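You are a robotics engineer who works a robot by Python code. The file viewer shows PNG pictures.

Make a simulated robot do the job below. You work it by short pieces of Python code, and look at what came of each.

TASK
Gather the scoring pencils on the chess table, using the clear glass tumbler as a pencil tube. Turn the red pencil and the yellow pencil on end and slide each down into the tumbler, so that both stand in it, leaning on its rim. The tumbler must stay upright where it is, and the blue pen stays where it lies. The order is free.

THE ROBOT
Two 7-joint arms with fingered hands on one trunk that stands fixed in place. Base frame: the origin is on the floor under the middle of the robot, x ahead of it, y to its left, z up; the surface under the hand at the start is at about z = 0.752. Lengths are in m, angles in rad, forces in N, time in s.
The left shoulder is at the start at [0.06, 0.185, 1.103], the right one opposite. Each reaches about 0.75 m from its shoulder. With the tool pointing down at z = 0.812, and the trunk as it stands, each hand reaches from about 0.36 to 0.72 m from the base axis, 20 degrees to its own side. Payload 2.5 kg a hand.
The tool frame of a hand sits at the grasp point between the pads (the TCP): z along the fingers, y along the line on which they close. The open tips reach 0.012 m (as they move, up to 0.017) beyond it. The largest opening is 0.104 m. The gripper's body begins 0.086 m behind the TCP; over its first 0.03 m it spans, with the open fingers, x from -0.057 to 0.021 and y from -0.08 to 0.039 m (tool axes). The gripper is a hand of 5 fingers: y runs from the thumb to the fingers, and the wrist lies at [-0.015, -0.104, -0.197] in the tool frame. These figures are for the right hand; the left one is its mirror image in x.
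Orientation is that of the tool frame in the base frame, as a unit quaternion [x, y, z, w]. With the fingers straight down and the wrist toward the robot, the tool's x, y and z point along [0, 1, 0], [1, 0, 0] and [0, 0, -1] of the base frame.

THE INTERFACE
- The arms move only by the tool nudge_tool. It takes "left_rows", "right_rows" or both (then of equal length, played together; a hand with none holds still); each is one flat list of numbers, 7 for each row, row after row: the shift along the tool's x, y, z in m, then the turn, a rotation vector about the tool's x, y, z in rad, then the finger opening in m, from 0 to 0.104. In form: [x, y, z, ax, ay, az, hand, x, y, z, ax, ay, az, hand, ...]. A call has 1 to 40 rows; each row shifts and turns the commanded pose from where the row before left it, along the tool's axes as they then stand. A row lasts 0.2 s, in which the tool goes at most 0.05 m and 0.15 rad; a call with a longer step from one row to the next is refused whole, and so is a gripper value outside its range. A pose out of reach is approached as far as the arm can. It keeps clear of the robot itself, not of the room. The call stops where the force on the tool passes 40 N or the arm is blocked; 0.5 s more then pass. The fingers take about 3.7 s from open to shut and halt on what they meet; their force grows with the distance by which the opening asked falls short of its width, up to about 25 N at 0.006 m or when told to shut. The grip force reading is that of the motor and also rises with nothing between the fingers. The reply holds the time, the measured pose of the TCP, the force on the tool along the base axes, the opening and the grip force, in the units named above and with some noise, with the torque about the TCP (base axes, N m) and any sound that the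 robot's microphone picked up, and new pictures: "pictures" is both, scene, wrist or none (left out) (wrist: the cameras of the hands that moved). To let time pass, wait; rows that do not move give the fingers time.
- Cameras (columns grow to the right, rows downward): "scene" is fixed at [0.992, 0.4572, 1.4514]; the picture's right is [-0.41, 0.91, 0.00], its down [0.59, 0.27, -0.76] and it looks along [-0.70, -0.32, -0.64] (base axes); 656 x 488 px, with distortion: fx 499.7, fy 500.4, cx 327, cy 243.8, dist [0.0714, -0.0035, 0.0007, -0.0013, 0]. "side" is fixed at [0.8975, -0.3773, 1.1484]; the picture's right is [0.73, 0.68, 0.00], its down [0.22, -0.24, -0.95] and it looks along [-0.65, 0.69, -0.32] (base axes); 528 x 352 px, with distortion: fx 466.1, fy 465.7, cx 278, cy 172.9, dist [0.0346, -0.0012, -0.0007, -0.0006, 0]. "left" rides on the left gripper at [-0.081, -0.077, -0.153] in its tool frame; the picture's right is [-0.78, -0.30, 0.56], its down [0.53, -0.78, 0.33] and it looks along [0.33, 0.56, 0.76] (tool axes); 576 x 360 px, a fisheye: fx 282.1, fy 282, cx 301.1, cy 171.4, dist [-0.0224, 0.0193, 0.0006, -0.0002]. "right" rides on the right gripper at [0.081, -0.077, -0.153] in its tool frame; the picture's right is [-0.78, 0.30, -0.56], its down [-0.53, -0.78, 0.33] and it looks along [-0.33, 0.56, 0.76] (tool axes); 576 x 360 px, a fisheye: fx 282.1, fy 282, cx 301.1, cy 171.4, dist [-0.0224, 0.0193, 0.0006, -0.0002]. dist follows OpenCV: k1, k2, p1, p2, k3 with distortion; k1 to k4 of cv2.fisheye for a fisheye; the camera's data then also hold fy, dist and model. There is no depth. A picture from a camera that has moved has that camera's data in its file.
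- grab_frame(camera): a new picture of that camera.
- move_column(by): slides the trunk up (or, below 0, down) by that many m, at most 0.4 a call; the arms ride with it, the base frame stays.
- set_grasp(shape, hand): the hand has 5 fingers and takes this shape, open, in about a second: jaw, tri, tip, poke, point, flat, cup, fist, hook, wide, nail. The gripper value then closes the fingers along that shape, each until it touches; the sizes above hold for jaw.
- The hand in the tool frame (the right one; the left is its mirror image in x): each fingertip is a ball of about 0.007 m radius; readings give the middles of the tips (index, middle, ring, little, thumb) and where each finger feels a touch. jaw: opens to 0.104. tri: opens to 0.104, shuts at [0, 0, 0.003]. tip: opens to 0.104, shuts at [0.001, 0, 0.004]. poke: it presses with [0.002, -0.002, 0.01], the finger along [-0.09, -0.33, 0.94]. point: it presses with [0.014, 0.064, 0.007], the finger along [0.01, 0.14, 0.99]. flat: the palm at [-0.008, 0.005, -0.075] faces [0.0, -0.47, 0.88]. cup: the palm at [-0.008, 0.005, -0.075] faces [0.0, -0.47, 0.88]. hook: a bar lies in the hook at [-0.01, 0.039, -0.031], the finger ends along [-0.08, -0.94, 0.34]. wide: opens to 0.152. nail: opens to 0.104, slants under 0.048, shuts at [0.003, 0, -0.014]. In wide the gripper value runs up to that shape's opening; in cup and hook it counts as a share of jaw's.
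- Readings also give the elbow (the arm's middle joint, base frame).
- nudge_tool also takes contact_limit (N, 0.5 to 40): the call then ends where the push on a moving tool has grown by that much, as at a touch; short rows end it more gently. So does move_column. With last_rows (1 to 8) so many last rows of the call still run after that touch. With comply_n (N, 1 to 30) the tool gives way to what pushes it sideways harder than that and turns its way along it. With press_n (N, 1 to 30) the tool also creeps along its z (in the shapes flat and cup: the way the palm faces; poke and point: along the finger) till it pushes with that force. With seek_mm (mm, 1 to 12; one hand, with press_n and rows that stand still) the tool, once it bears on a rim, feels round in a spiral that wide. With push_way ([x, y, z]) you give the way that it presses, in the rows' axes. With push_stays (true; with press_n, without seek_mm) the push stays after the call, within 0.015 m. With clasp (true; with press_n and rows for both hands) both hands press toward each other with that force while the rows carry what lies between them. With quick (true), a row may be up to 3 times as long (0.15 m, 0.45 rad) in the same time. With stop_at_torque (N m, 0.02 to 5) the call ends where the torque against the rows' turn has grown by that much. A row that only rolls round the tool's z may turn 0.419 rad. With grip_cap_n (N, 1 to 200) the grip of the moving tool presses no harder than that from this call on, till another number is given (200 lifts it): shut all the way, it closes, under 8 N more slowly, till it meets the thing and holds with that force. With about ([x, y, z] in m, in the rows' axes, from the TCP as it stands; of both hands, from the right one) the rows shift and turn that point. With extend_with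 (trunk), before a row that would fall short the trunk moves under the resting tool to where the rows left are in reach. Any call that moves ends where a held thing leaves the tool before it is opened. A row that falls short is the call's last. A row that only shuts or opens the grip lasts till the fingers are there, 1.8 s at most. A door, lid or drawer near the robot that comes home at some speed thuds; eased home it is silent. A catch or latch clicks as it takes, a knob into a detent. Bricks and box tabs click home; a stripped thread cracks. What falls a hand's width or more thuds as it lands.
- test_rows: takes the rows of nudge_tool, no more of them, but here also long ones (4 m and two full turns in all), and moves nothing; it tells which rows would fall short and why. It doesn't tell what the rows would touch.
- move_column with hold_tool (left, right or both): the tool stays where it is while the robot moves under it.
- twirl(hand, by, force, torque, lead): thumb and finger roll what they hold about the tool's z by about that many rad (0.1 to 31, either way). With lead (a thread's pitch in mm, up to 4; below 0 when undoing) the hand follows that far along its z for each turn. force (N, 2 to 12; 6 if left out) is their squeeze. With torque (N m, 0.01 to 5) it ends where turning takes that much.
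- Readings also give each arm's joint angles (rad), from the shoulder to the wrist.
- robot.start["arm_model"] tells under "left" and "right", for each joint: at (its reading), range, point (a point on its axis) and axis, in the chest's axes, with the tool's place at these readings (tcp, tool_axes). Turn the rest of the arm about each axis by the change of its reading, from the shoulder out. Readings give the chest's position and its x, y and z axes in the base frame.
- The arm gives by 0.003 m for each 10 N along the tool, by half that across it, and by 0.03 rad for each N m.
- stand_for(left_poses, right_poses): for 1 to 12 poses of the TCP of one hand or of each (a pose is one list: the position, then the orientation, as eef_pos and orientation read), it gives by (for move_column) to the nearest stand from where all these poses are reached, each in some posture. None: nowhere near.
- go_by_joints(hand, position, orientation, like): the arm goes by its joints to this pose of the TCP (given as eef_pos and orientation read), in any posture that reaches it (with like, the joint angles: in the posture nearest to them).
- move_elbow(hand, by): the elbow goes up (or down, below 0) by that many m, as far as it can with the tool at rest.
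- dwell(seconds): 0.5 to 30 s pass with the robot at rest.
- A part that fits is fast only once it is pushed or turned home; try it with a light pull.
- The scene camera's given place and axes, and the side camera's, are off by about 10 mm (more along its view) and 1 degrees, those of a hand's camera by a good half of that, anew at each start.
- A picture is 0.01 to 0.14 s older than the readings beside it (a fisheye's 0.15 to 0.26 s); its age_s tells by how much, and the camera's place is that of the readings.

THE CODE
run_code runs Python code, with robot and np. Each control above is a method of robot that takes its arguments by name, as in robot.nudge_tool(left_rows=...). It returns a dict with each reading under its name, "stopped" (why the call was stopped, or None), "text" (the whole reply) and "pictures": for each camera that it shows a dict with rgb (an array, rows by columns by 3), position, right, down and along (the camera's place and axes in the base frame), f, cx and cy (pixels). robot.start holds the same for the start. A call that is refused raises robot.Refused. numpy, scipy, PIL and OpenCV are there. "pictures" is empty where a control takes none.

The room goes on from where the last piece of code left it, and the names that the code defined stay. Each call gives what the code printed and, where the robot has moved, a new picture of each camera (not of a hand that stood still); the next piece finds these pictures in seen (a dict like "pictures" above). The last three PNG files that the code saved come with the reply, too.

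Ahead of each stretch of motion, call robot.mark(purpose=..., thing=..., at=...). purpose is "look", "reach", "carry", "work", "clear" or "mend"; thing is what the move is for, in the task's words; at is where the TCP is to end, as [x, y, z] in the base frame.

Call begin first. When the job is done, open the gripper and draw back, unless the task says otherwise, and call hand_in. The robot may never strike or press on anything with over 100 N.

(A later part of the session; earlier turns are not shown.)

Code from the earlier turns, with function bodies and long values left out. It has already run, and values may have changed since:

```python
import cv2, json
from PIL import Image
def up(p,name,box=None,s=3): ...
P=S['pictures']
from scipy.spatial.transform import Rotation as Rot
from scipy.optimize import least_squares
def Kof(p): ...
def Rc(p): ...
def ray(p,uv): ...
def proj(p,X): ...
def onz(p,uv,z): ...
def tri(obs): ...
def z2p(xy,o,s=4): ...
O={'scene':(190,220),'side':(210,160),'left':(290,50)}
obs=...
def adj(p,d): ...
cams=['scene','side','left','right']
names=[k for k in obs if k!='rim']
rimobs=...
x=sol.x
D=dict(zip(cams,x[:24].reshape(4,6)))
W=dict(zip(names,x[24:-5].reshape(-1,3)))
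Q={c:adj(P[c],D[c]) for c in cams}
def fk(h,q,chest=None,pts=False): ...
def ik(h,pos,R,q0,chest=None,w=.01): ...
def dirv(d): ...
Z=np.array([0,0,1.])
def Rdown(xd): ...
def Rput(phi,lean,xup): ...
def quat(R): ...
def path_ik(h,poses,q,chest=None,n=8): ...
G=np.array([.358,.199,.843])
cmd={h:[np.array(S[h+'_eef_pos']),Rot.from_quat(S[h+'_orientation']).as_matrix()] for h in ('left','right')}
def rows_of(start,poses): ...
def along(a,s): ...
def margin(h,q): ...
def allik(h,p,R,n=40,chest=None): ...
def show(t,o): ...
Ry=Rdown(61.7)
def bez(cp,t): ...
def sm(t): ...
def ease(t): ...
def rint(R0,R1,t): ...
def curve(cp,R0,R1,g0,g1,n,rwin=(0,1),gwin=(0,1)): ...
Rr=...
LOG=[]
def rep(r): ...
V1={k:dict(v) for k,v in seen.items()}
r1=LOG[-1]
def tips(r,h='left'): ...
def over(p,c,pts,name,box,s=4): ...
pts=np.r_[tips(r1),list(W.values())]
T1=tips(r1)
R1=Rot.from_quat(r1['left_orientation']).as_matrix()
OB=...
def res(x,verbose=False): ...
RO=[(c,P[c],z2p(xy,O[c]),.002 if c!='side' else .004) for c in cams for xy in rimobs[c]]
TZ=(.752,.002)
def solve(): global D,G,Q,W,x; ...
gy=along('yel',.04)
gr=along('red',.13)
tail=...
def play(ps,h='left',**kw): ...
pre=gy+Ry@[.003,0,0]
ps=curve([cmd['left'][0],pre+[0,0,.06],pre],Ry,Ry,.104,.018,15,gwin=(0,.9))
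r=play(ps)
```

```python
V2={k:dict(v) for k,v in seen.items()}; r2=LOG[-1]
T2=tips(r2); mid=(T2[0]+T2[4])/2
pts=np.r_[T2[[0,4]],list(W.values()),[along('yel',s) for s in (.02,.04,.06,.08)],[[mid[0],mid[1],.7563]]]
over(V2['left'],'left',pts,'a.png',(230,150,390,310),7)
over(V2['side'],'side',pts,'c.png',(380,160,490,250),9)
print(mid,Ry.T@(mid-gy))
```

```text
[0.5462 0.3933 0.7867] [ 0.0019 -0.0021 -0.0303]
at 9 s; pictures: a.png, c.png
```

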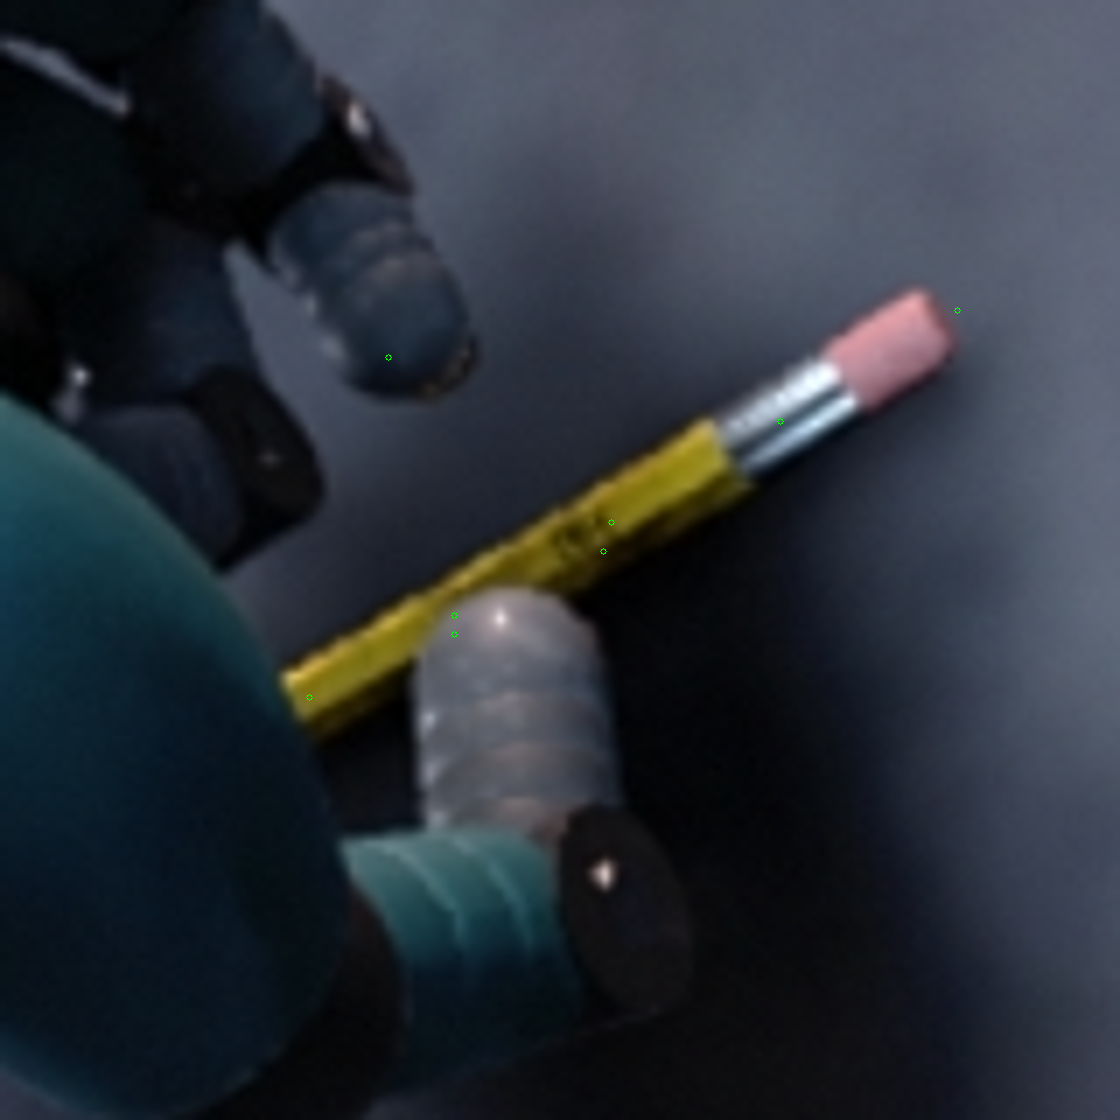

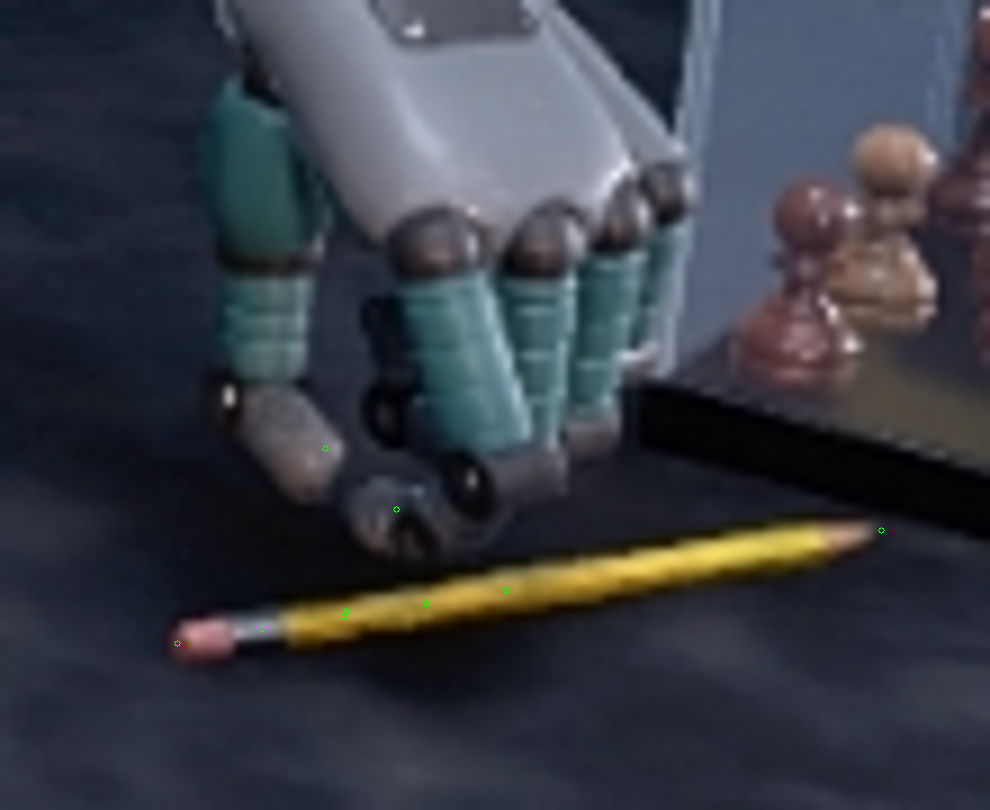

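```python
tgt=cmd['left'][0]+Ry@[-.001,.0017,.021]
robot.mark(purpose='reach',thing='yellow pencil',at=[float(v) for v in tgt-[0,0,.004]])
r=play(curve([cmd['left'][0],tgt+[0,0,.01],tgt],Ry,Ry,.018,.018,4),pictures='none')
r=robot.nudge_tool(left_rows=[0,0,0,0,0,0,.018]*2,press_n=3); rep(r); print(tips(r)[[0,4]])
r=robot.nudge_tool(left_rows=[0,0,0,0,0,0,0.]*2,press_n=3,grip_cap_n=5); rep(r); print(tips(r)[[0,4]])
```

```text
time_s: 10.2
left_eef_pos: [0.551, 0.3927, 0.7484]
left_orientation: [0.859, 0.511, -0.003, 0.0]
left_force: [-0.1, 0.7, 0.1]
left_moment: [-0.02, 0.02, 0.0]
left_gripper_width: 0.0172
left_gripper_force: 0.2
left_shape: nail
left_fingertips: [[-0.0029, 0.0167, -0.0128], [0.009, -0.0045, -0.0478], [0.025, -0.007, -0.0546], [0.0361, -0.0086, -0.0613], [-0.0019, -0.0167, -0.0149]]
left_joint angles: [0.895, 0.789, -0.653, 0.689, 1.503, -1.025, -0.956]
left_elbow: [0.2241, 0.3679, 0.9913]
left joints allow a turn about the tool's z of: [0.0, -2.094]
trunk travel left (down, up): [-0.658, 0.192]
chest position: [0.0045, 0.003, 1.1019]
time_s: 11.0
left_eef_pos: [0.5513, 0.3918, 0.7471]
left_orientation: [0.859, 0.511, -0.003, 0.0]
left_force: [-1.3, 0.4, -0.2]
left_mean force: [-0.04, 0.14, 0.18]
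left_moment: [-0.01, 0.03, -0.03]
left_gripper_width: 0.0172
left_gripper_force: 0.1
left_shape: nail
left_fingertips: [[-0.0029, 0.0167, -0.0128], [0.009, -0.0045, -0.0478], [0.025, -0.007, -0.0546], [0.0361, -0.0086, -0.0613], [-0.0019, -0.0167, -0.0149]]
left_joint angles: [0.895, 0.782, -0.651, 0.677, 1.503, -1.021, -0.965]
left_elbow: [0.2266, 0.3629, 0.9897]
left joints allow a turn about the tool's z of: [0.0, -2.094]
trunk travel left (down, up): [-0.658, 0.192]
chest position: [0.0046, 0.003, 1.1019]
[[0.5647 0.3813 0.7599]
 [0.5358 0.3981 0.7621]]
time_s: 13.3
left_eef_pos: [0.5498, 0.3923, 0.7472]
left_orientation: [0.86, 0.51, -0.002, 0.001]
left_force: [-1.3, -0.2, 4.2]
left_mean force: [-0.42, 0.39, 3.43]
left_moment: [0.03, 0.0, -0.03]
left_gripper_width: 0.0019
left_gripper_force: 5.0
left_shape: nail
left_fingertips: [[-0.004, 0.0057, -0.0127], [0.0076, -0.0045, -0.0572], [0.0257, -0.0059, -0.063], [0.0372, -0.0072, -0.0683], [-0.0037, -0.0106, -0.015]]
left_touch: [[-0.0018, 0.0012, -0.0093], -, -, -, [-0.0027, -0.0059, -0.0107]]
left_joint angles: [0.899, 0.777, -0.649, 0.66, 1.506, -1.021, -0.979]
left_elbow: [0.2264, 0.3658, 0.9899]
left joints allow a turn about the tool's z of: [0.0, -2.094]
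trunk travel left (down, up): [-0.658, 0.192]
chest position: [0.0044, 0.0019, 1.1025]
[[0.5529 0.3861 0.7599]
 [0.5388 0.3942 0.7622]]
at 13 s; pictures: scene, left, side
```

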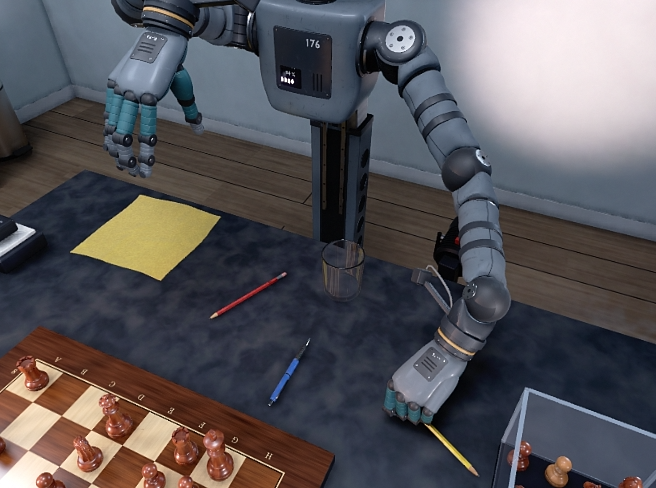

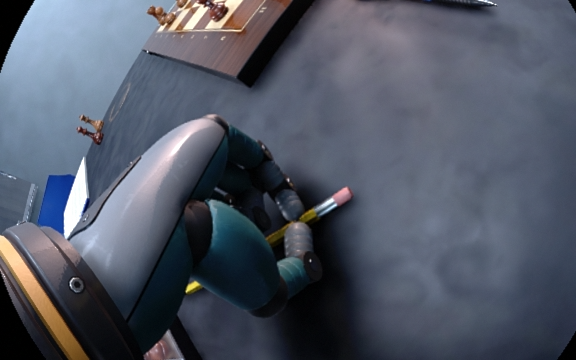

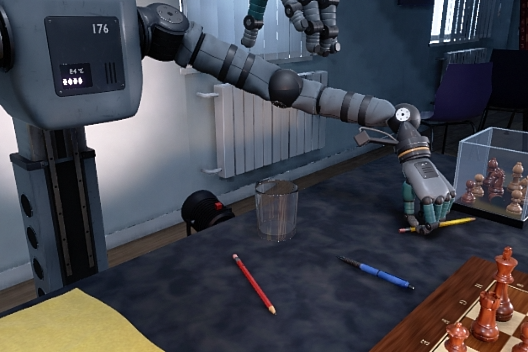

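```python
V3={k:dict(v) for k,v in seen.items()}; r3=LOG[-1]
up(V3['left'],'a.png',(230,150,390,310),7); up(V3['side'],'b.png',(380,180,490,260),9)
```

```text
at 13 s; pictures: a.png, b.png
```

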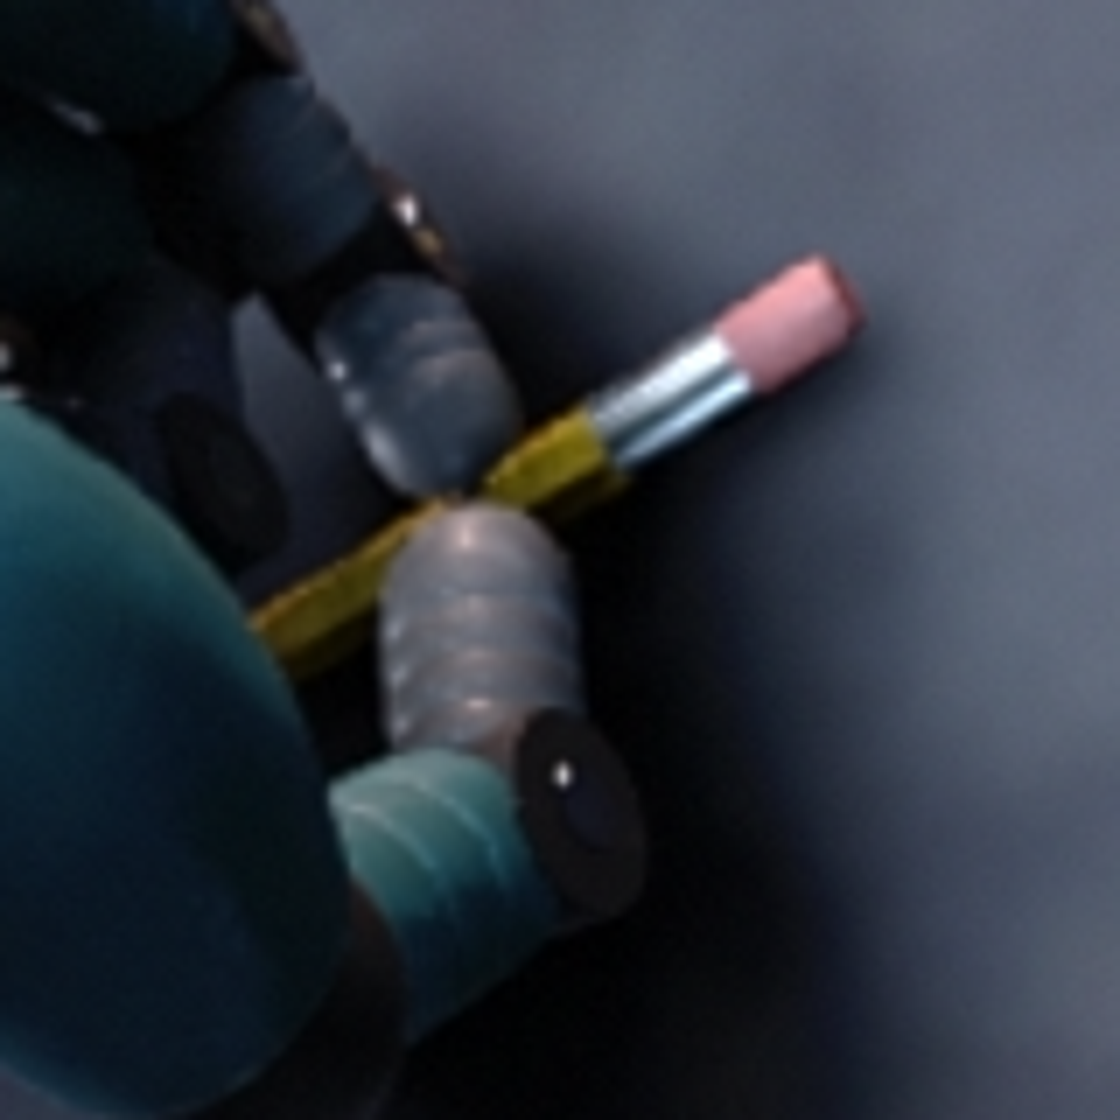

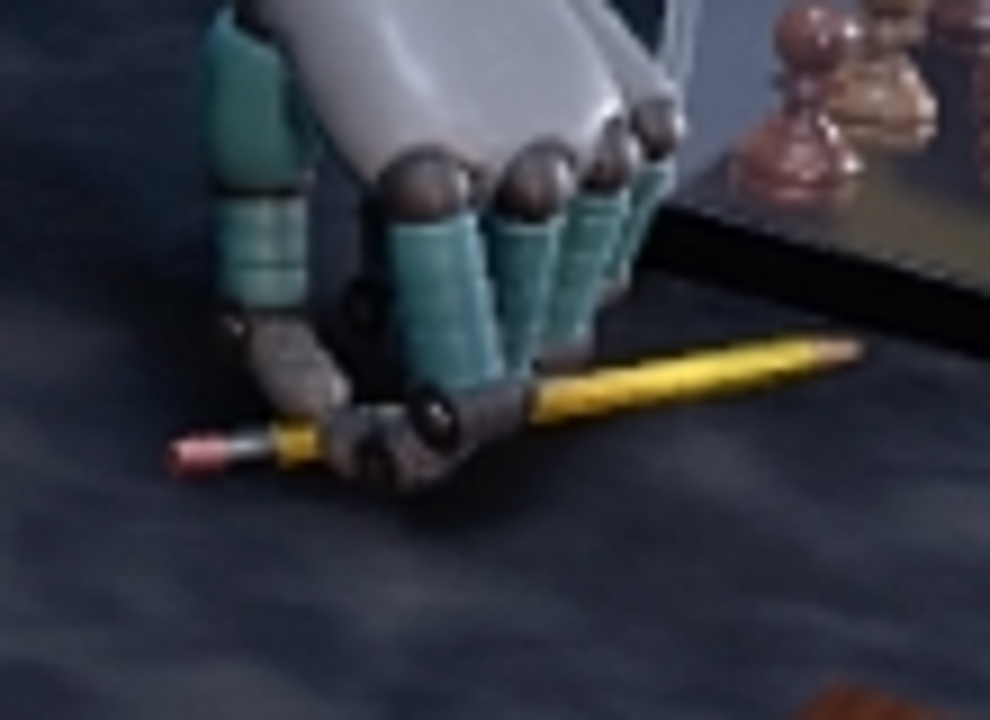

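```python
robot.mark(purpose='carry',thing='yellow pencil',at=[.550,.392,.787])
r=robot.nudge_tool(left_rows=[0,0,-.008,0,0,0,0.]*5); rep(r)
V4=r['pictures']; r4=r
up(V4['left'],'a.png',(170,150,390,330),5); up(V4['side'],'b.png',(380,160,490,250),9)
```

```text
time_s: 14.9
left_eef_pos: [0.5509, 0.3912, 0.7852]
left_orientation: [0.859, 0.511, -0.002, 0.0]
left_force: [0.5, 0.6, -0.1]
left_moment: [-0.02, 0.01, 0.01]
left_gripper_width: 0.0007
left_gripper_force: 4.6
left_shape: nail
left_fingertips: [[-0.004, 0.0057, -0.0127], [0.0087, -0.0029, -0.057], [0.0248, -0.0062, -0.0638], [0.0367, -0.0057, -0.0691], [-0.0037, -0.0106, -0.015]]
left_touch: [[-0.0025, 0.0006, -0.0099], -, -, -, [-0.0012, -0.006, -0.0095]]
left_joint angles: [0.911, 0.855, -0.649, 0.826, 1.475, -1.086, -0.84]
left_elbow: [0.2162, 0.3796, 1.0014]
left joints allow a turn about the tool's z of: [0.175, -2.269]
trunk travel left (down, up): [-0.657, 0.193]
chest position: [0.0055, 0.0014, 1.1023]
Traceback (most recent call last):
  File "code16", line 4, in <module>
    up(V4['left'],'a.png',(170,150,390,330),5); up(V4['side'],'b.png',(380,160,490,250),9)
       ~~^^^^^^^^
KeyError: 'left'
at 15 s; pictures: scene, left, side
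```

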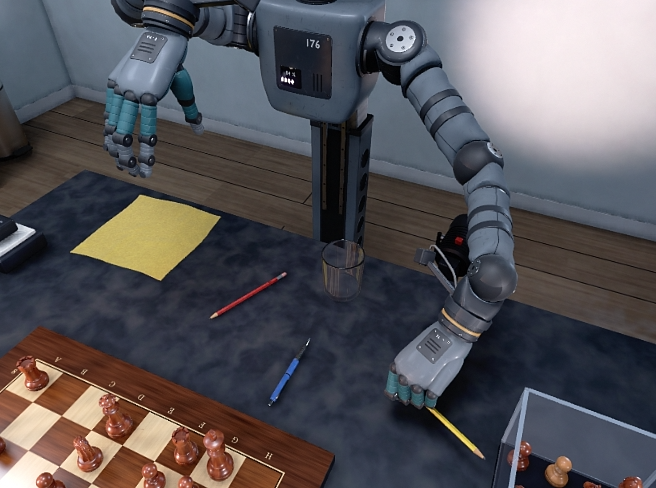

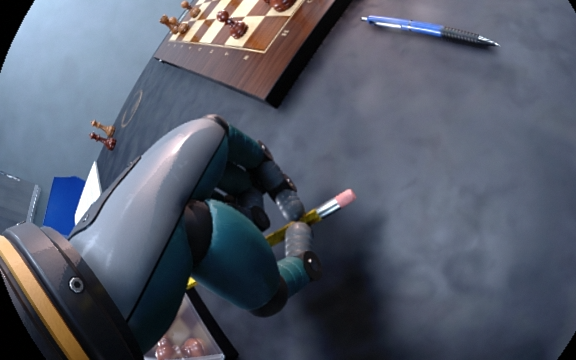

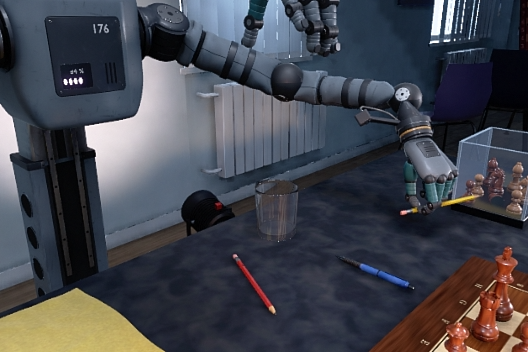

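```python
V4={k:dict(v) for k,v in seen.items()}
def pose(r,h='left'): return np.array(r[h+'_eef_pos']),Rot.from_quat(r[h+'_orientation']).as_matrix()
p3,R3=pose(r3); p4,R4=pose(r4)
tipT=R3.T@(W['yel_tip']-p3); erT=R3.T@(W['yel_er']-p3); print(tipT,erT)
pts=[p4+R4@tipT,p4+R4@erT]
over(V4['left'],'left',pts,'a.png',(170,150,390,330),5); over(V4['side'],'side',pts,'b.png',(380,160,490,250),9); over(V4['scene'],'scene',pts,'c.png',(380,360,500,480),8)
```

```text
[ 0.1334 -0.0018 -0.0101] [-0.0428 -0.0014 -0.0089]
at 15 s; pictures: a.png, b.png, c.png
```

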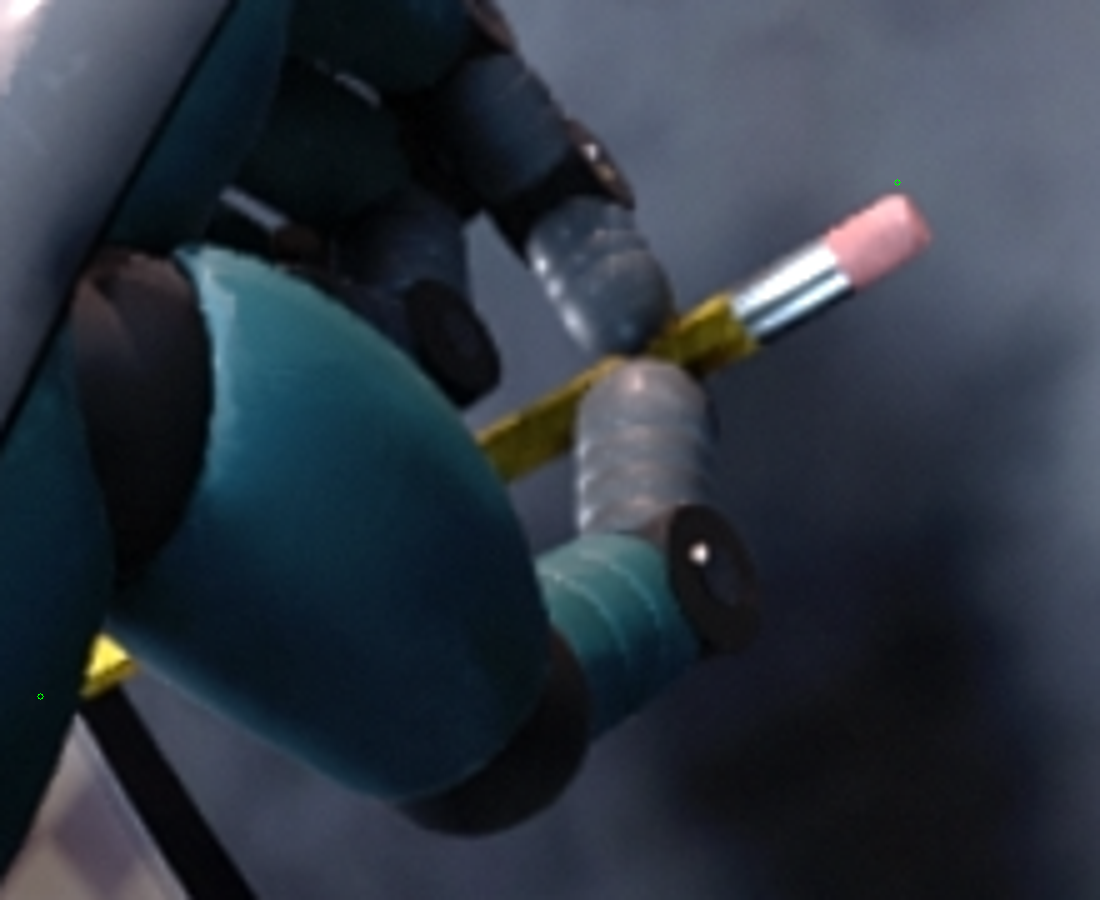

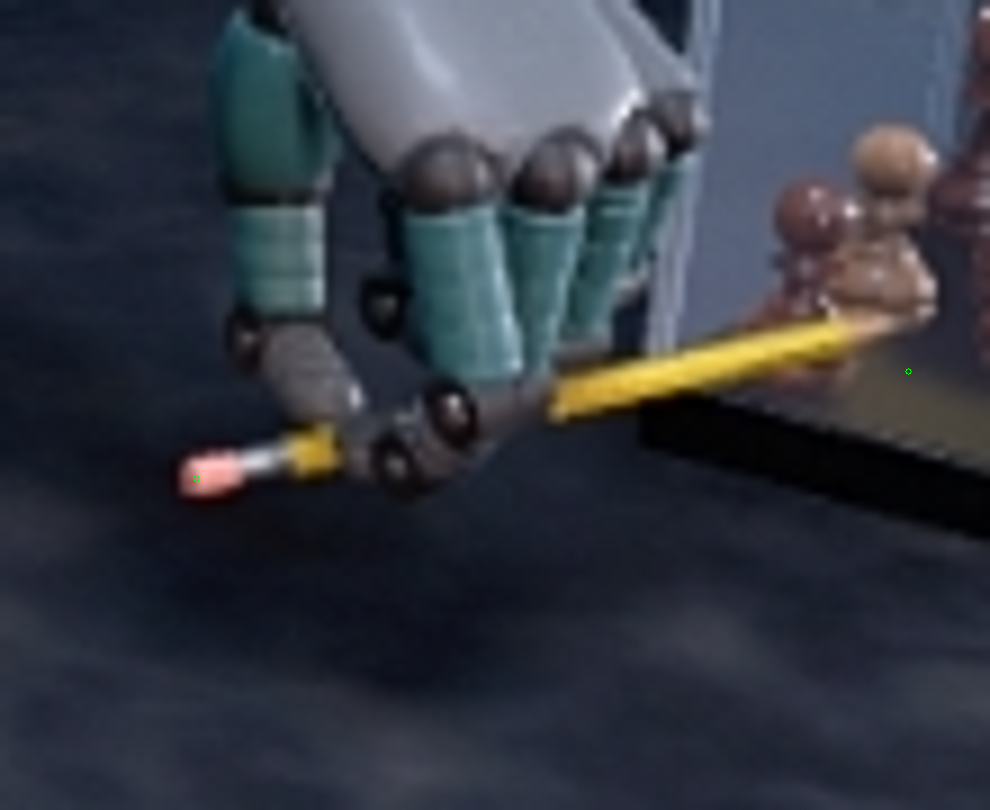

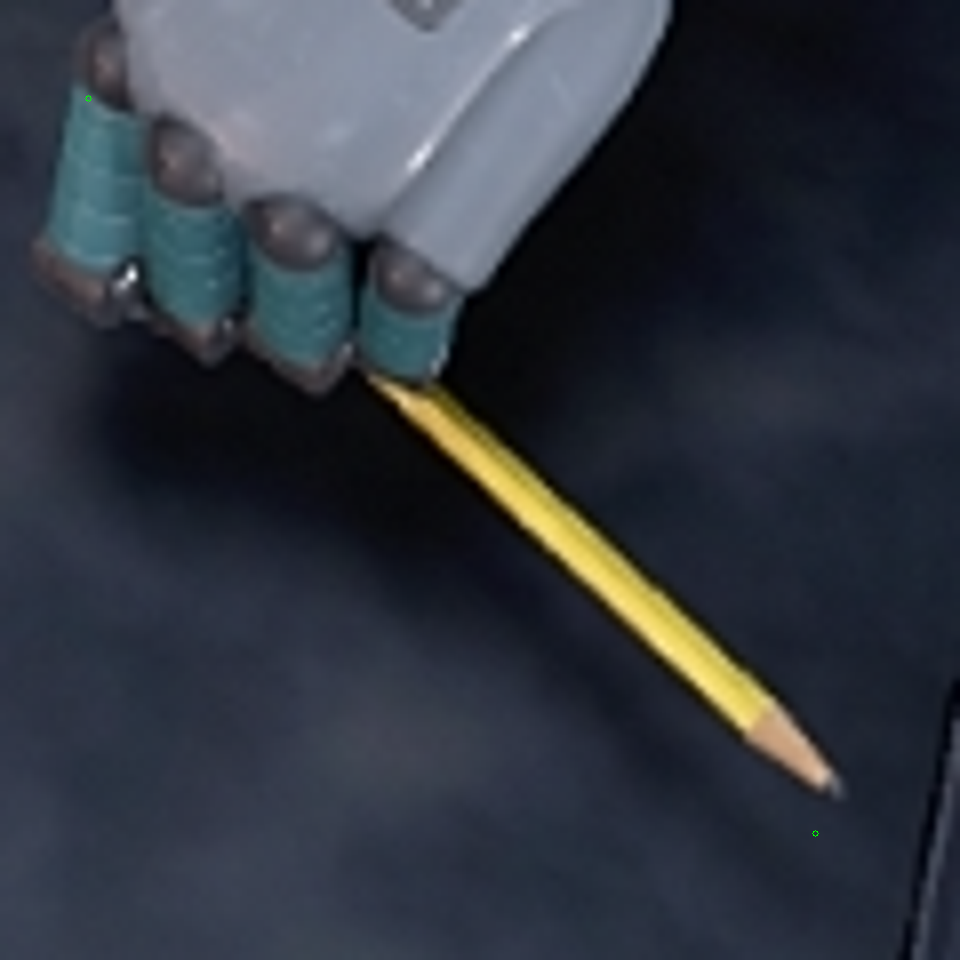

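```python
def tt(a,b): return R4.T@(tri([(Q['scene'],z2p(a,(380,360),8)),(Q['side'],z2p(b,(380,160),9))])-p4)
tipT=tt((842,797),(903,319)); print('tip',tipT)
J={k:tt(a,b) for k,(a,b) in {'iM':((110,65),(450,175)),'mM':((185,165),(555,170)),'rM':((290,232),(632,148)),'lM':((408,275),(672,118)),'iP':((90,275),(490,405)),'rP':((300,360),(575,350)),'lP':((400,355),(615,280))}.items()}
print(J)
QL=adj(V4['left'],D['left'])
erT=R4.T@(tri([(QL,z2p((918,213),(170,150),5)),(Q['side'],z2p((186,479),(380,160),9))])-p4); print('er',erT,np.linalg.norm(erT-tipT))
J['tI']=R4.T@(tri([(QL,z2p((655,560),(170,150),5)),(Q['side'],z2p((278,340),(380,160),9))])-p4)
J['tM']=R4.T@(tri([(QL,z2p((480,700),(170,150),5)),(Q['side'],z2p((265,190),(380,160),9))])-p4); print(J['tI'],J['tM'])
def handpts(op=0.):
    it=np.array([-.004,.006+op/2,-.013]);th=np.array([-.003,-.0106-op/2,-.015]);o=np.array([0,op/2,0])
    caps=[(J['iM'],J['iP']+o*.5,.012),(J['iP']+o*.5,it+[-.002,.014,-.002],.011),(it+[-.002,.014,-.002],it,.009),(th,J['tI']-o,.009),(J['tI']-o,J['tM']-o*.5,.012),(J['tM'],[-.003,-.035,-.11],.018),
    (J['mM'],J['rP']-[.018,0,0],.011),(J['rM'],J['rP'],.011),(J['lM'],J['lP'],.01),(J['lP'],[.038,-.003,-.052],.009),(J['rP'],[.026,-.003,-.043],.009),(J['rP']-[.018,0,0],[.009,-.002,-.037],.009),
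    ([.043,.015,-.085],[.043,-.035,-.115],.015),([-.008,.02,-.085],[-.005,-.035,-.12],.015),([.015,-.055,-.133],[.015,-.104,-.197],.036),([-.081,-.077,-.153],[-.088,-.09,-.17],.022)]
    Pp=[];Rr_=[]
    for a,b,rad in caps:
        for t in np.linspace(0,1,6): Pp.append(np.array(a)*(1-t)+np.array(b)*t);Rr_.append(rad)
    return np.array(Pp),np.array(Rr_)
def clear_rim(p,R,op=0):
    H,rad=handpts(op);H=p+H@R.T; d=np.hypot(np.linalg.norm(H[:,:2]-G[:2],axis=1)-.039,np.maximum(H[:,2]-G[2],0)); return (d-rad-.0015).min()
def segd(X,a,b):
    t=np.clip((X-a)@(b-a)/((b-a)@(b-a)),0,1); return np.linalg.norm(X-a-np.outer(t,b-a),axis=1)
def clear_pen(p,R,seg,op=0):
    H,rad=handpts(op);H=p+H@R.T; return (segd(H,*seg)-rad-.004).min()
def axis(phi,lean): return dirv(phi)*np.sin(np.radians(lean))+Z*np.cos(np.radians(lean))
F=np.array([G[0],G[1],.762])
def rest(phi): a=F-dirv(phi)*.031; return a,a+.177*axis(phi,38)
def align(R,uT,u):
    a=R@uT/np.linalg.norm(uT); c=np.cross(a,u); return Rot.from_rotvec(c/np.linalg.norm(c)*np.arctan2(np.linalg.norm(c),a@u)).as_matrix()@R if np.linalg.norm(c)>1e-9 else R
for lean in (20,25,30,33):
    R=align(Rput(-100,lean,-1),erT-tipT,axis(-100,lean)); p=F-dirv(-100)*.023+[0,0,.003]-R@tipT; print(lean,p,clear_rim(p,R))
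lowT=np.array([-.003-.125,-.002,-.009])
for py in (-70,-90,-110,-130):
    ys=rest(py)
    for pr,pz in ((-10,-30),(-20,-30),(-30,-30),(-40,-40),(-20,-45),(0,-40)):
        R=align(Rput(pz,25,1),np.array([1.,0,0]),axis(pr,25)); best=[]
        for off in (0,.012,.018):
            low=F-dirv(pr)*.016+dirv(pr+90)*off+[0,0,.004]; p=low-R@lowT
            X=low+np.outer(np.linspace(0,.177,60),axis(pr,25))
            best.append((round(clear_pen(p,R,ys,.015),3),round(segd(X,*ys).min()-.008,3),round(clear_rim(p,R,.015),3)))
        print(py,pr,pz,np.array(best).tolist())
```

```text
tip [ 0.1337 -0.0051 -0.0204]
{'iM': array([-0.0129,  0.0292, -0.0812]), 'mM': array([ 0.0091,  0.0321, -0.0807]), 'rM': array([ 0.0296,  0.0278, -0.0818]), 'lM': array([ 0.0471,  0.0179, -0.0827]), 'iP': array([-0.0036,  0.0371, -0.0351]), 'rP': array([ 0.0305,  0.0184, -0.0351]), 'lP': array([ 0.0444,  0.01  , -0.0459])}
er [-0.0427 -0.0052 -0.007 ] 0.17689751088823583
[-0.0047 -0.0319 -0.0226] [-0.0007 -0.0465 -0.0514]
20 [0.3594 0.1664 0.8883] 0.004702614209152377
25 [0.3576 0.156  0.883 ] 0.0070928277534330585
30 [0.3559 0.1461 0.8767] 0.009889666205528086
33 [0.3549 0.1405 0.8726] 0.009798096726764264
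-70 -10 -30 [[0.009, -0.007, 0.024], [0.019, -0.007, 0.026], [0.024, -0.007, 0.027]]
-70 -20 -30 [[0.004, -0.007, 0.025], [0.013, -0.007, 0.026], [0.017, -0.006, 0.026]]
-70 -30 -30 [[-0.0, -0.007, 0.023], [0.006, -0.005, 0.023], [0.011, -0.003, 0.024]]
-70 -40 -40 [[0.004, -0.007, 0.023], [0.005, -0.002, 0.023], [0.008, 0.001, 0.024]]
-70 -20 -45 [[0.01, -0.007, 0.023], [0.018, -0.007, 0.026], [0.023, -0.006, 0.027]]
-70 0 -40 [[0.019, -0.007, 0.023], [0.028, -0.006, 0.025], [0.033, -0.004, 0.026]]
-90 -10 -30 [[0.015, -0.007, 0.024], [0.025, -0.004, 0.026], [0.029, -0.002, 0.027]]
-90 -20 -30 [[0.009, -0.007, 0.025], [0.018, -0.006, 0.026], [0.023, -0.004, 0.026]]
-90 -30 -30 [[0.003, -0.007, 0.023], [0.012, -0.007, 0.023], [0.016, -0.007, 0.024]]
-90 -40 -40 [[0.0, -0.007, 0.023], [0.009, -0.007, 0.023], [0.014, -0.006, 0.024]]
-90 -20 -45 [[0.014, -0.007, 0.023], [0.023, -0.006, 0.026], [0.028, -0.004, 0.027]]
-90 0 -40 [[0.024, -0.007, 0.023], [0.033, -0.003, 0.025], [0.038, 0.0, 0.026]]
-110 -10 -30 [[0.017, -0.008, 0.024], [0.026, -0.002, 0.026], [0.031, 0.002, 0.027]]
-110 -20 -30 [[0.011, -0.007, 0.025], [0.02, -0.003, 0.026], [0.025, 0.0, 0.026]]
-110 -30 -30 [[0.004, -0.007, 0.023], [0.013, -0.004, 0.023], [0.018, -0.002, 0.024]]
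-110 -40 -40 [[0.003, -0.007, 0.023], [0.012, -0.006, 0.023], [0.017, -0.004, 0.024]]
-110 -20 -45 [[0.019, -0.007, 0.023], [0.028, -0.003, 0.026], [0.033, 0.0, 0.027]]
-110 0 -40 [[0.028, -0.008, 0.023], [0.037, -0.0, 0.025], [0.041, 0.004, 0.026]]
-130 -10 -30 [[0.022, -0.008, 0.024], [0.03, 0.001, 0.026], [0.033, 0.005, 0.027]]
-130 -20 -30 [[0.017, -0.008, 0.025], [0.025, -0.0, 0.026], [0.029, 0.004, 0.026]]
-130 -30 -30 [[0.011, -0.008, 0.023], [0.019, -0.002, 0.023], [0.023, 0.002, 0.024]]
-130 -40 -40 [[0.008, -0.007, 0.023], [0.017, -0.003, 0.023], [0.021, 0.0, 0.024]]
-130 -20 -45 [[0.021, -0.008, 0.023], [0.029, -0.0, 0.026], [0.034, 0.004, 0.027]]
-130 0 -40 [[0.03, -0.008, 0.023], [0.037, 0.002, 0.025], [0.04, 0.007, 0.026]]
at 15 s; pictures: none, as the robot has not moved
```

```python
cmd['left']=[p4.copy(),Ry]
PH=-110
Rp=align(Rput(PH,28,-1),erT-tipT,axis(PH,28))
hov=G+dirv(PH)*.004+[0,0,.018]-Rp@tipT
ps=curve([p4,p4+[-.03,-.04,.11],hov+[.03,.03,.035],hov],Ry,Rp,0,0,20,rwin=(.08,.95))
def clear_box(X): 
    lo=np.array([.549,.529,0]);hi=np.array([.70,.70,.90]); return np.linalg.norm(np.maximum(np.maximum(lo-X,X-hi),0),axis=-1)
for p,R,g in ps:
    t=p+R@tipT;H,rad=handpts(); print(p,t,round(np.linalg.norm(t[:2]-G[:2]),3),round(float(clear_box(t)),3),round((clear_box(p+H@R.T)-rad).min(),3))
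rw=np.array(rows_of(cmd['left'],ps)).reshape(-1,7); print(np.linalg.norm(rw[:,:3],axis=1).max(),np.linalg.norm(rw[:,3:6],axis=1).max())
fin=F-dirv(PH)*.022+[0,0,.003]-Rp@tipT
print(robot.test_rows(left_rows=rows_of(cmd['left'],ps+curve([hov,fin],Rp,Rp,0,0,8)))['text'])
```

```text
[0.5487 0.3883 0.7925] [0.6076 0.5085 0.8129] 0.396 0.021 0.072
[0.5451 0.3835 0.8028] [0.6039 0.504  0.8217] 0.39 0.025 0.078
[0.5397 0.3765 0.8156] [0.5983 0.4977 0.8297] 0.382 0.031 0.084
[0.5322 0.3667 0.8305] [0.5904 0.4887 0.8381] 0.37 0.04 0.094
[0.5224 0.354  0.8472] [0.5799 0.4766 0.8467] 0.354 0.052 0.107
[0.5104 0.3384 0.8649] [0.5667 0.4611 0.8552] 0.333 0.068 0.123
[0.4961 0.3202 0.8832] [0.551  0.4423 0.8633] 0.309 0.087 0.142
[0.4801 0.2997 0.9014] [0.5331 0.4204 0.8707] 0.281 0.11 0.164
[0.4628 0.2776 0.9189] [0.5133 0.3961 0.877 ] 0.249 0.138 0.187
[0.4448 0.2549 0.935 ] [0.4925 0.3699 0.882 ] 0.216 0.169 0.21
[0.4269 0.2322 0.9492] [0.4713 0.343  0.8855] 0.182 0.202 0.233
[0.4095 0.2105 0.9611] [0.4505 0.3163 0.8873] 0.148 0.234 0.254
[0.3935 0.1907 0.9703] [0.4309 0.2908 0.8873] 0.116 0.266 0.274
[0.3793 0.1732 0.9769] [0.413  0.2673 0.8856] 0.086 0.295 0.288
[0.3672 0.1586 0.9808] [0.3973 0.2467 0.8825] 0.06 0.321 0.295
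[0.3575 0.1469 0.9823] [0.3842 0.2292 0.8782] 0.038 0.342 0.3
[0.35   0.1382 0.982 ] [0.3738 0.2153 0.8733] 0.021 0.359 0.302
[0.3446 0.1321 0.9804] [0.3661 0.2049 0.8683] 0.008 0.372 0.303
[0.341  0.1282 0.9782] [0.3608 0.198  0.8638] 0.002 0.381 0.303
[0.3388 0.126  0.976 ] [0.3586 0.1957 0.8617] 0.004 0.384 0.305
0.033201469832698255 0.08868066862035645
every row is in reach
left fingertips at the last pose, as now bent (base frame): [[0.357, 0.159, 0.887], [0.364, 0.204, 0.894], [0.365, 0.218, 0.881], [0.368, 0.227, 0.872], [0.341, 0.167, 0.887]]
at 15 s; pictures: scene, side
```

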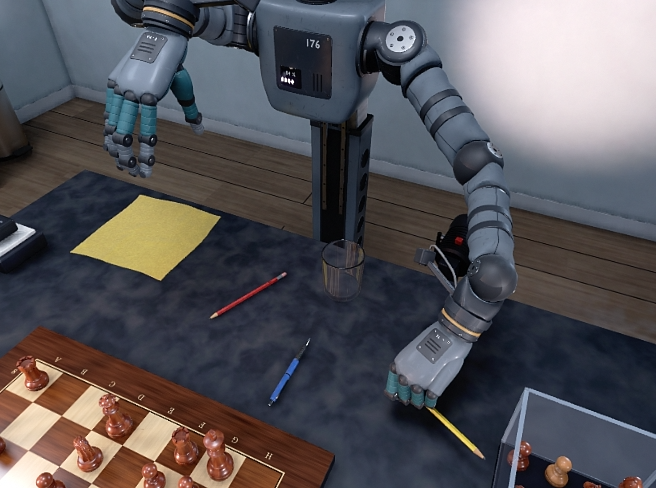

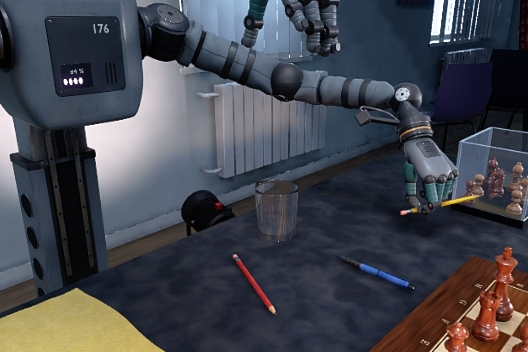

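```python
robot.mark(purpose='carry',thing='yellow pencil',at=[float(v) for v in hov])
r5=play(ps)
```

```text
time_s: 19.9
left_eef_pos: [0.3393, 0.1262, 0.9761]
left_orientation: [0.686, 0.48, -0.448, 0.314]
left_force: [-0.1, -0.1, 0.3]
left_moment: [-0.02, 0.01, -0.01]
left_gripper_width: 0.0008
left_gripper_force: 5.1
left_shape: nail
left_fingertips: [[-0.004, 0.0057, -0.0127], [0.0087, -0.0029, -0.057], [0.0247, -0.0055, -0.0643], [0.0367, -0.0057, -0.0691], [-0.002, -0.0105, -0.0149]]
left_touch: [[-0.0011, -0.0006, -0.0082], -, -, -, [-0.0003, -0.0059, -0.0106]]
left_joint angles: [0.045, 1.539, -0.267, 2.126, 2.683, -0.653, -0.115]
left_elbow: [0.0778, 0.4572, 1.0895]
left joints allow a turn about the tool's z of: [2.269, -3.142]
trunk travel left (down, up): [-0.657, 0.193]
chest position: [0.0046, 0.002, 1.1026]
at 20 s; pictures: scene, left, side
```

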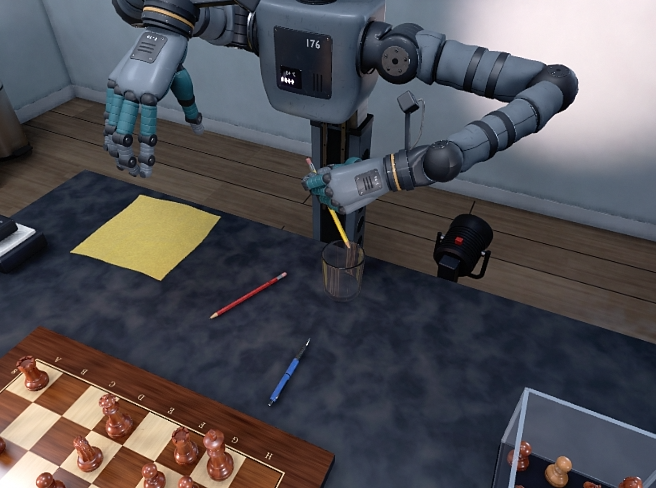

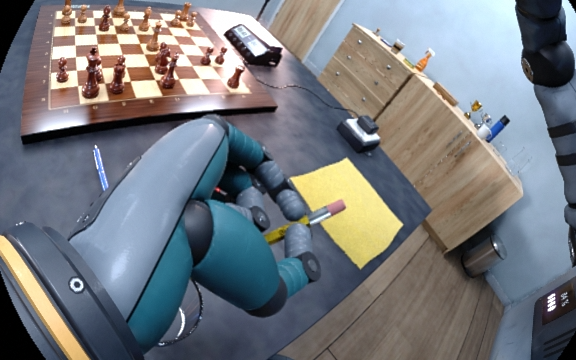

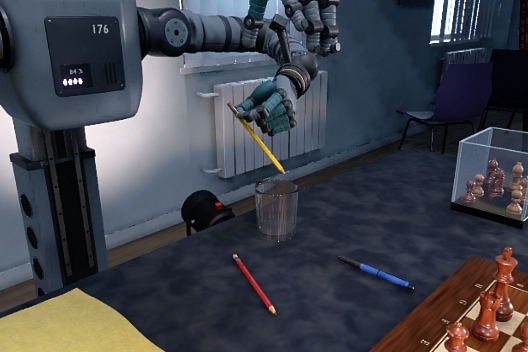

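```python
V5={k:dict(v) for k,v in seen.items()}; p5,R5=pose(r5)
pts=[p5+R5@tipT,p5+R5@erT,G]
over(V5['scene'],'scene',pts,'a.png',(280,140,400,310),6); over(V5['side'],'side',pts,'b.png',(210,80,330,250),6); over(V5['left'],'left',pts,'c.png',(170,150,390,330),5)
```

```text
at 20 s; pictures: a.png, b.png, c.png
```

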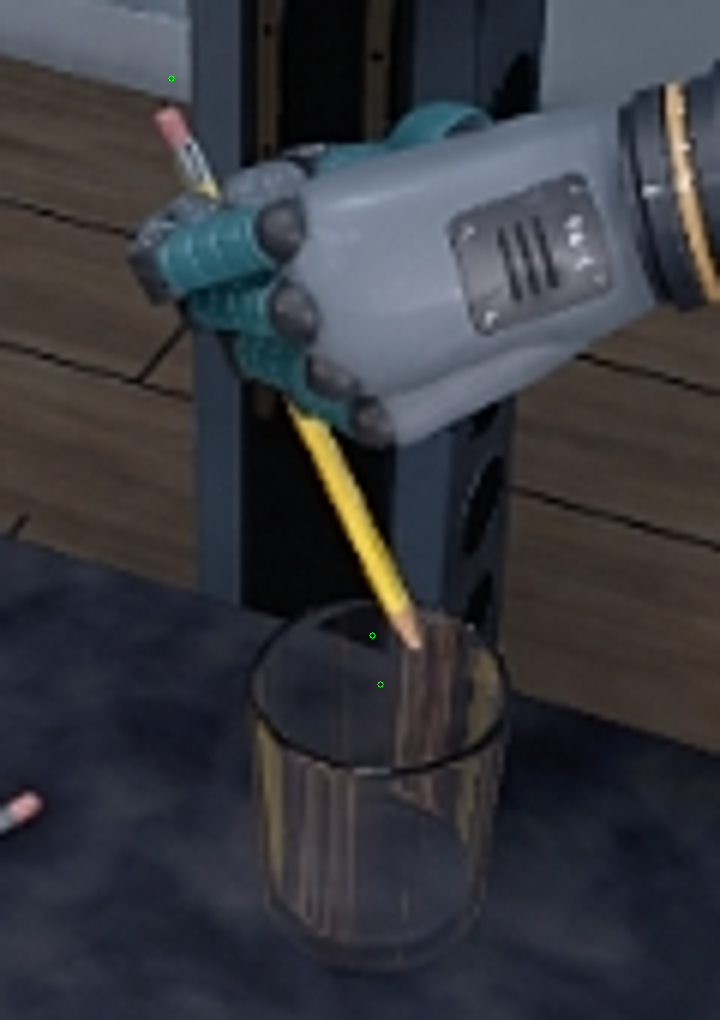

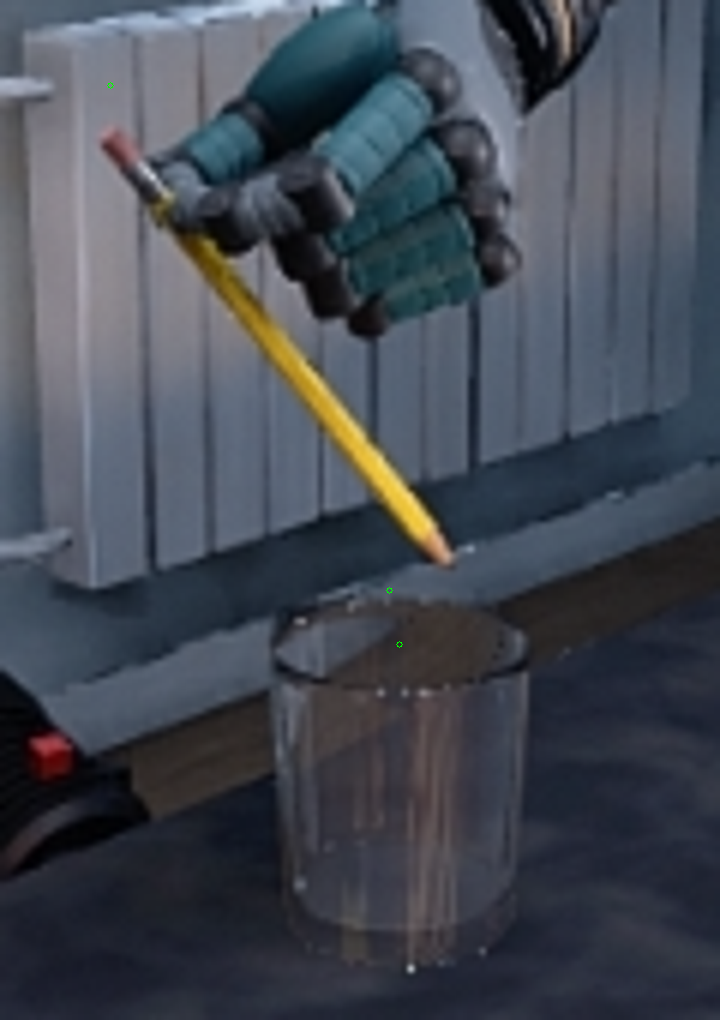

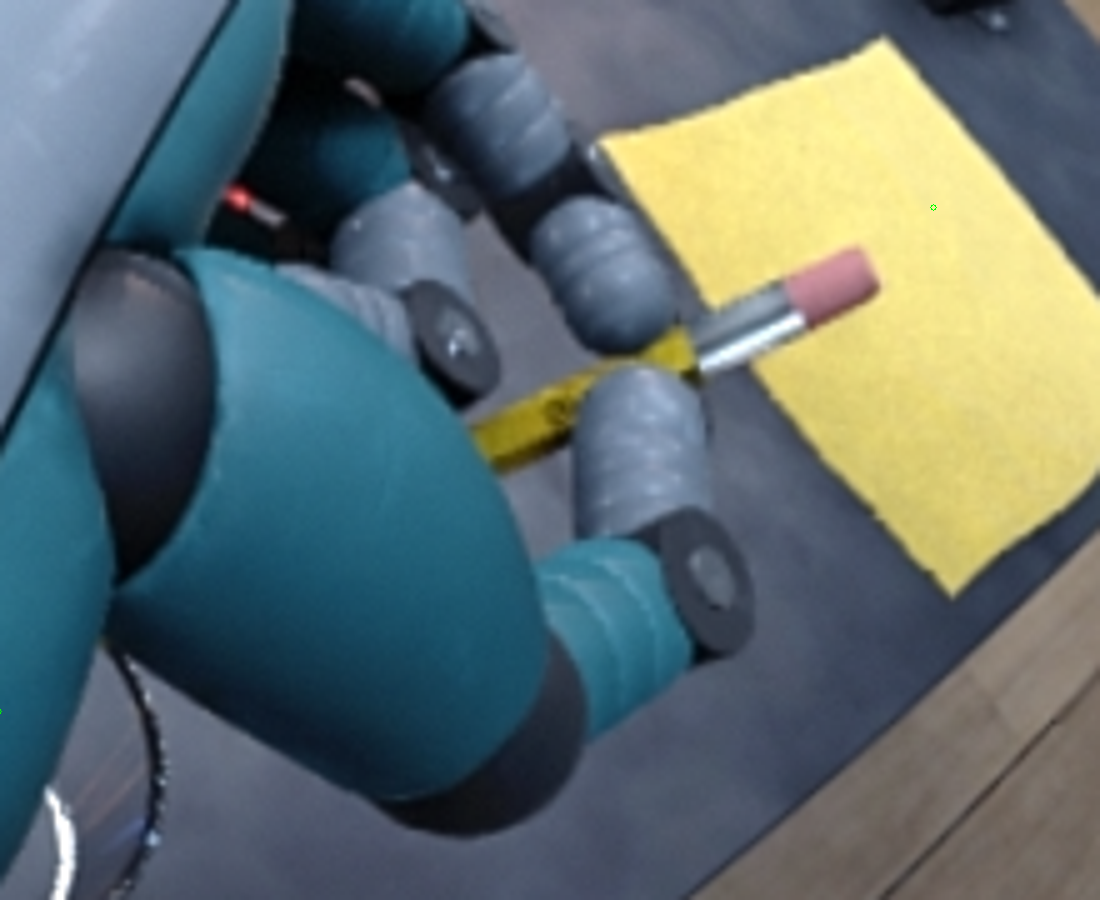

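```python
tipW=tri([(Q['scene'],z2p((420,655),(280,140),6)),(Q['side'],z2p((455,571),(210,80),6))])
erW=tri([(Q['scene'],z2p((163,108),(280,140),6)),(Q['side'],z2p((107,133),(210,80),6)),(adj(V5['left'],D['left']),z2p((870,268),(170,150),5))])
u=erW-tipW; print(tipW,erW,np.linalg.norm(u),np.degrees(np.arccos(u[2]/np.linalg.norm(u))),np.degrees(np.arctan2(u[1],u[0])))
tipT=R5.T@(tipW-p5);erT=R5.T@(erW-p5);print(tipT,erT)
PH=-118
Rf=align(Rp,erT-tipT,axis(PH,29))
tf=F-dirv(PH)*.02+[0,0,.004]
ps=[]
for i in range(1,9):
    t=ease(i/8); R=rint(Rp,Rf,min(1,t*1.4)); tp=bez([cmd['left'][0]+Rp@tipT,G-dirv(PH)*.013-[0,0,.02],tf],t); p=tp-R@tipT; ps.append((p,R,0.))
    e=p+R@erT; k=(G[2]-tp[2])/(e[2]-tp[2]); print(p,tp,round(np.linalg.norm(tp[:2]-G[:2]),3),round(np.linalg.norm((tp+k*(e-tp))[:2]-G[:2]),3),round(clear_rim(p,R),3))
print(robot.test_rows(left_rows=rows_of(cmd['left'],ps))['text'])
```

```text
[0.3676 0.2149 0.8659] [0.3308 0.1159 1.0059] 0.1753217532418077 37.039595919779224 -110.40160810352677
[ 0.1382 -0.0038 -0.0409] [-0.0323 -0.0044 -0.0004]
[0.3383 0.1273 0.9713] [0.3669 0.2142 0.8597] 0.016 0.028 0.095
[0.3377 0.1298 0.9631] [0.3668 0.2136 0.8494] 0.016 0.02 0.085
[0.3372 0.1333 0.952 ] [0.3669 0.2133 0.8357] 0.015 0.01 0.074
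[0.3368 0.1378 0.9388] [0.3672 0.2134 0.8198] 0.016 0.001 0.06
[0.3367 0.143  0.9247] [0.3677 0.2141 0.8031] 0.016 0.007 0.047
[0.3371 0.1454 0.9096] [0.3683 0.2151 0.7873] 0.018 0.014 0.031
[0.3378 0.1466 0.8965] [0.369  0.2163 0.7742] 0.019 0.019 0.018
[0.3382 0.1474 0.8883] [0.3694 0.2171 0.766 ] 0.02 0.023 0.01
every row is in reach
left fingertips at the last pose, as now bent (base frame): [[0.348, 0.157, 0.895], [0.356, 0.202, 0.895], [0.359, 0.213, 0.88], [0.362, 0.221, 0.87], [0.333, 0.165, 0.893]]
at 20 s; pictures: scene, side
```

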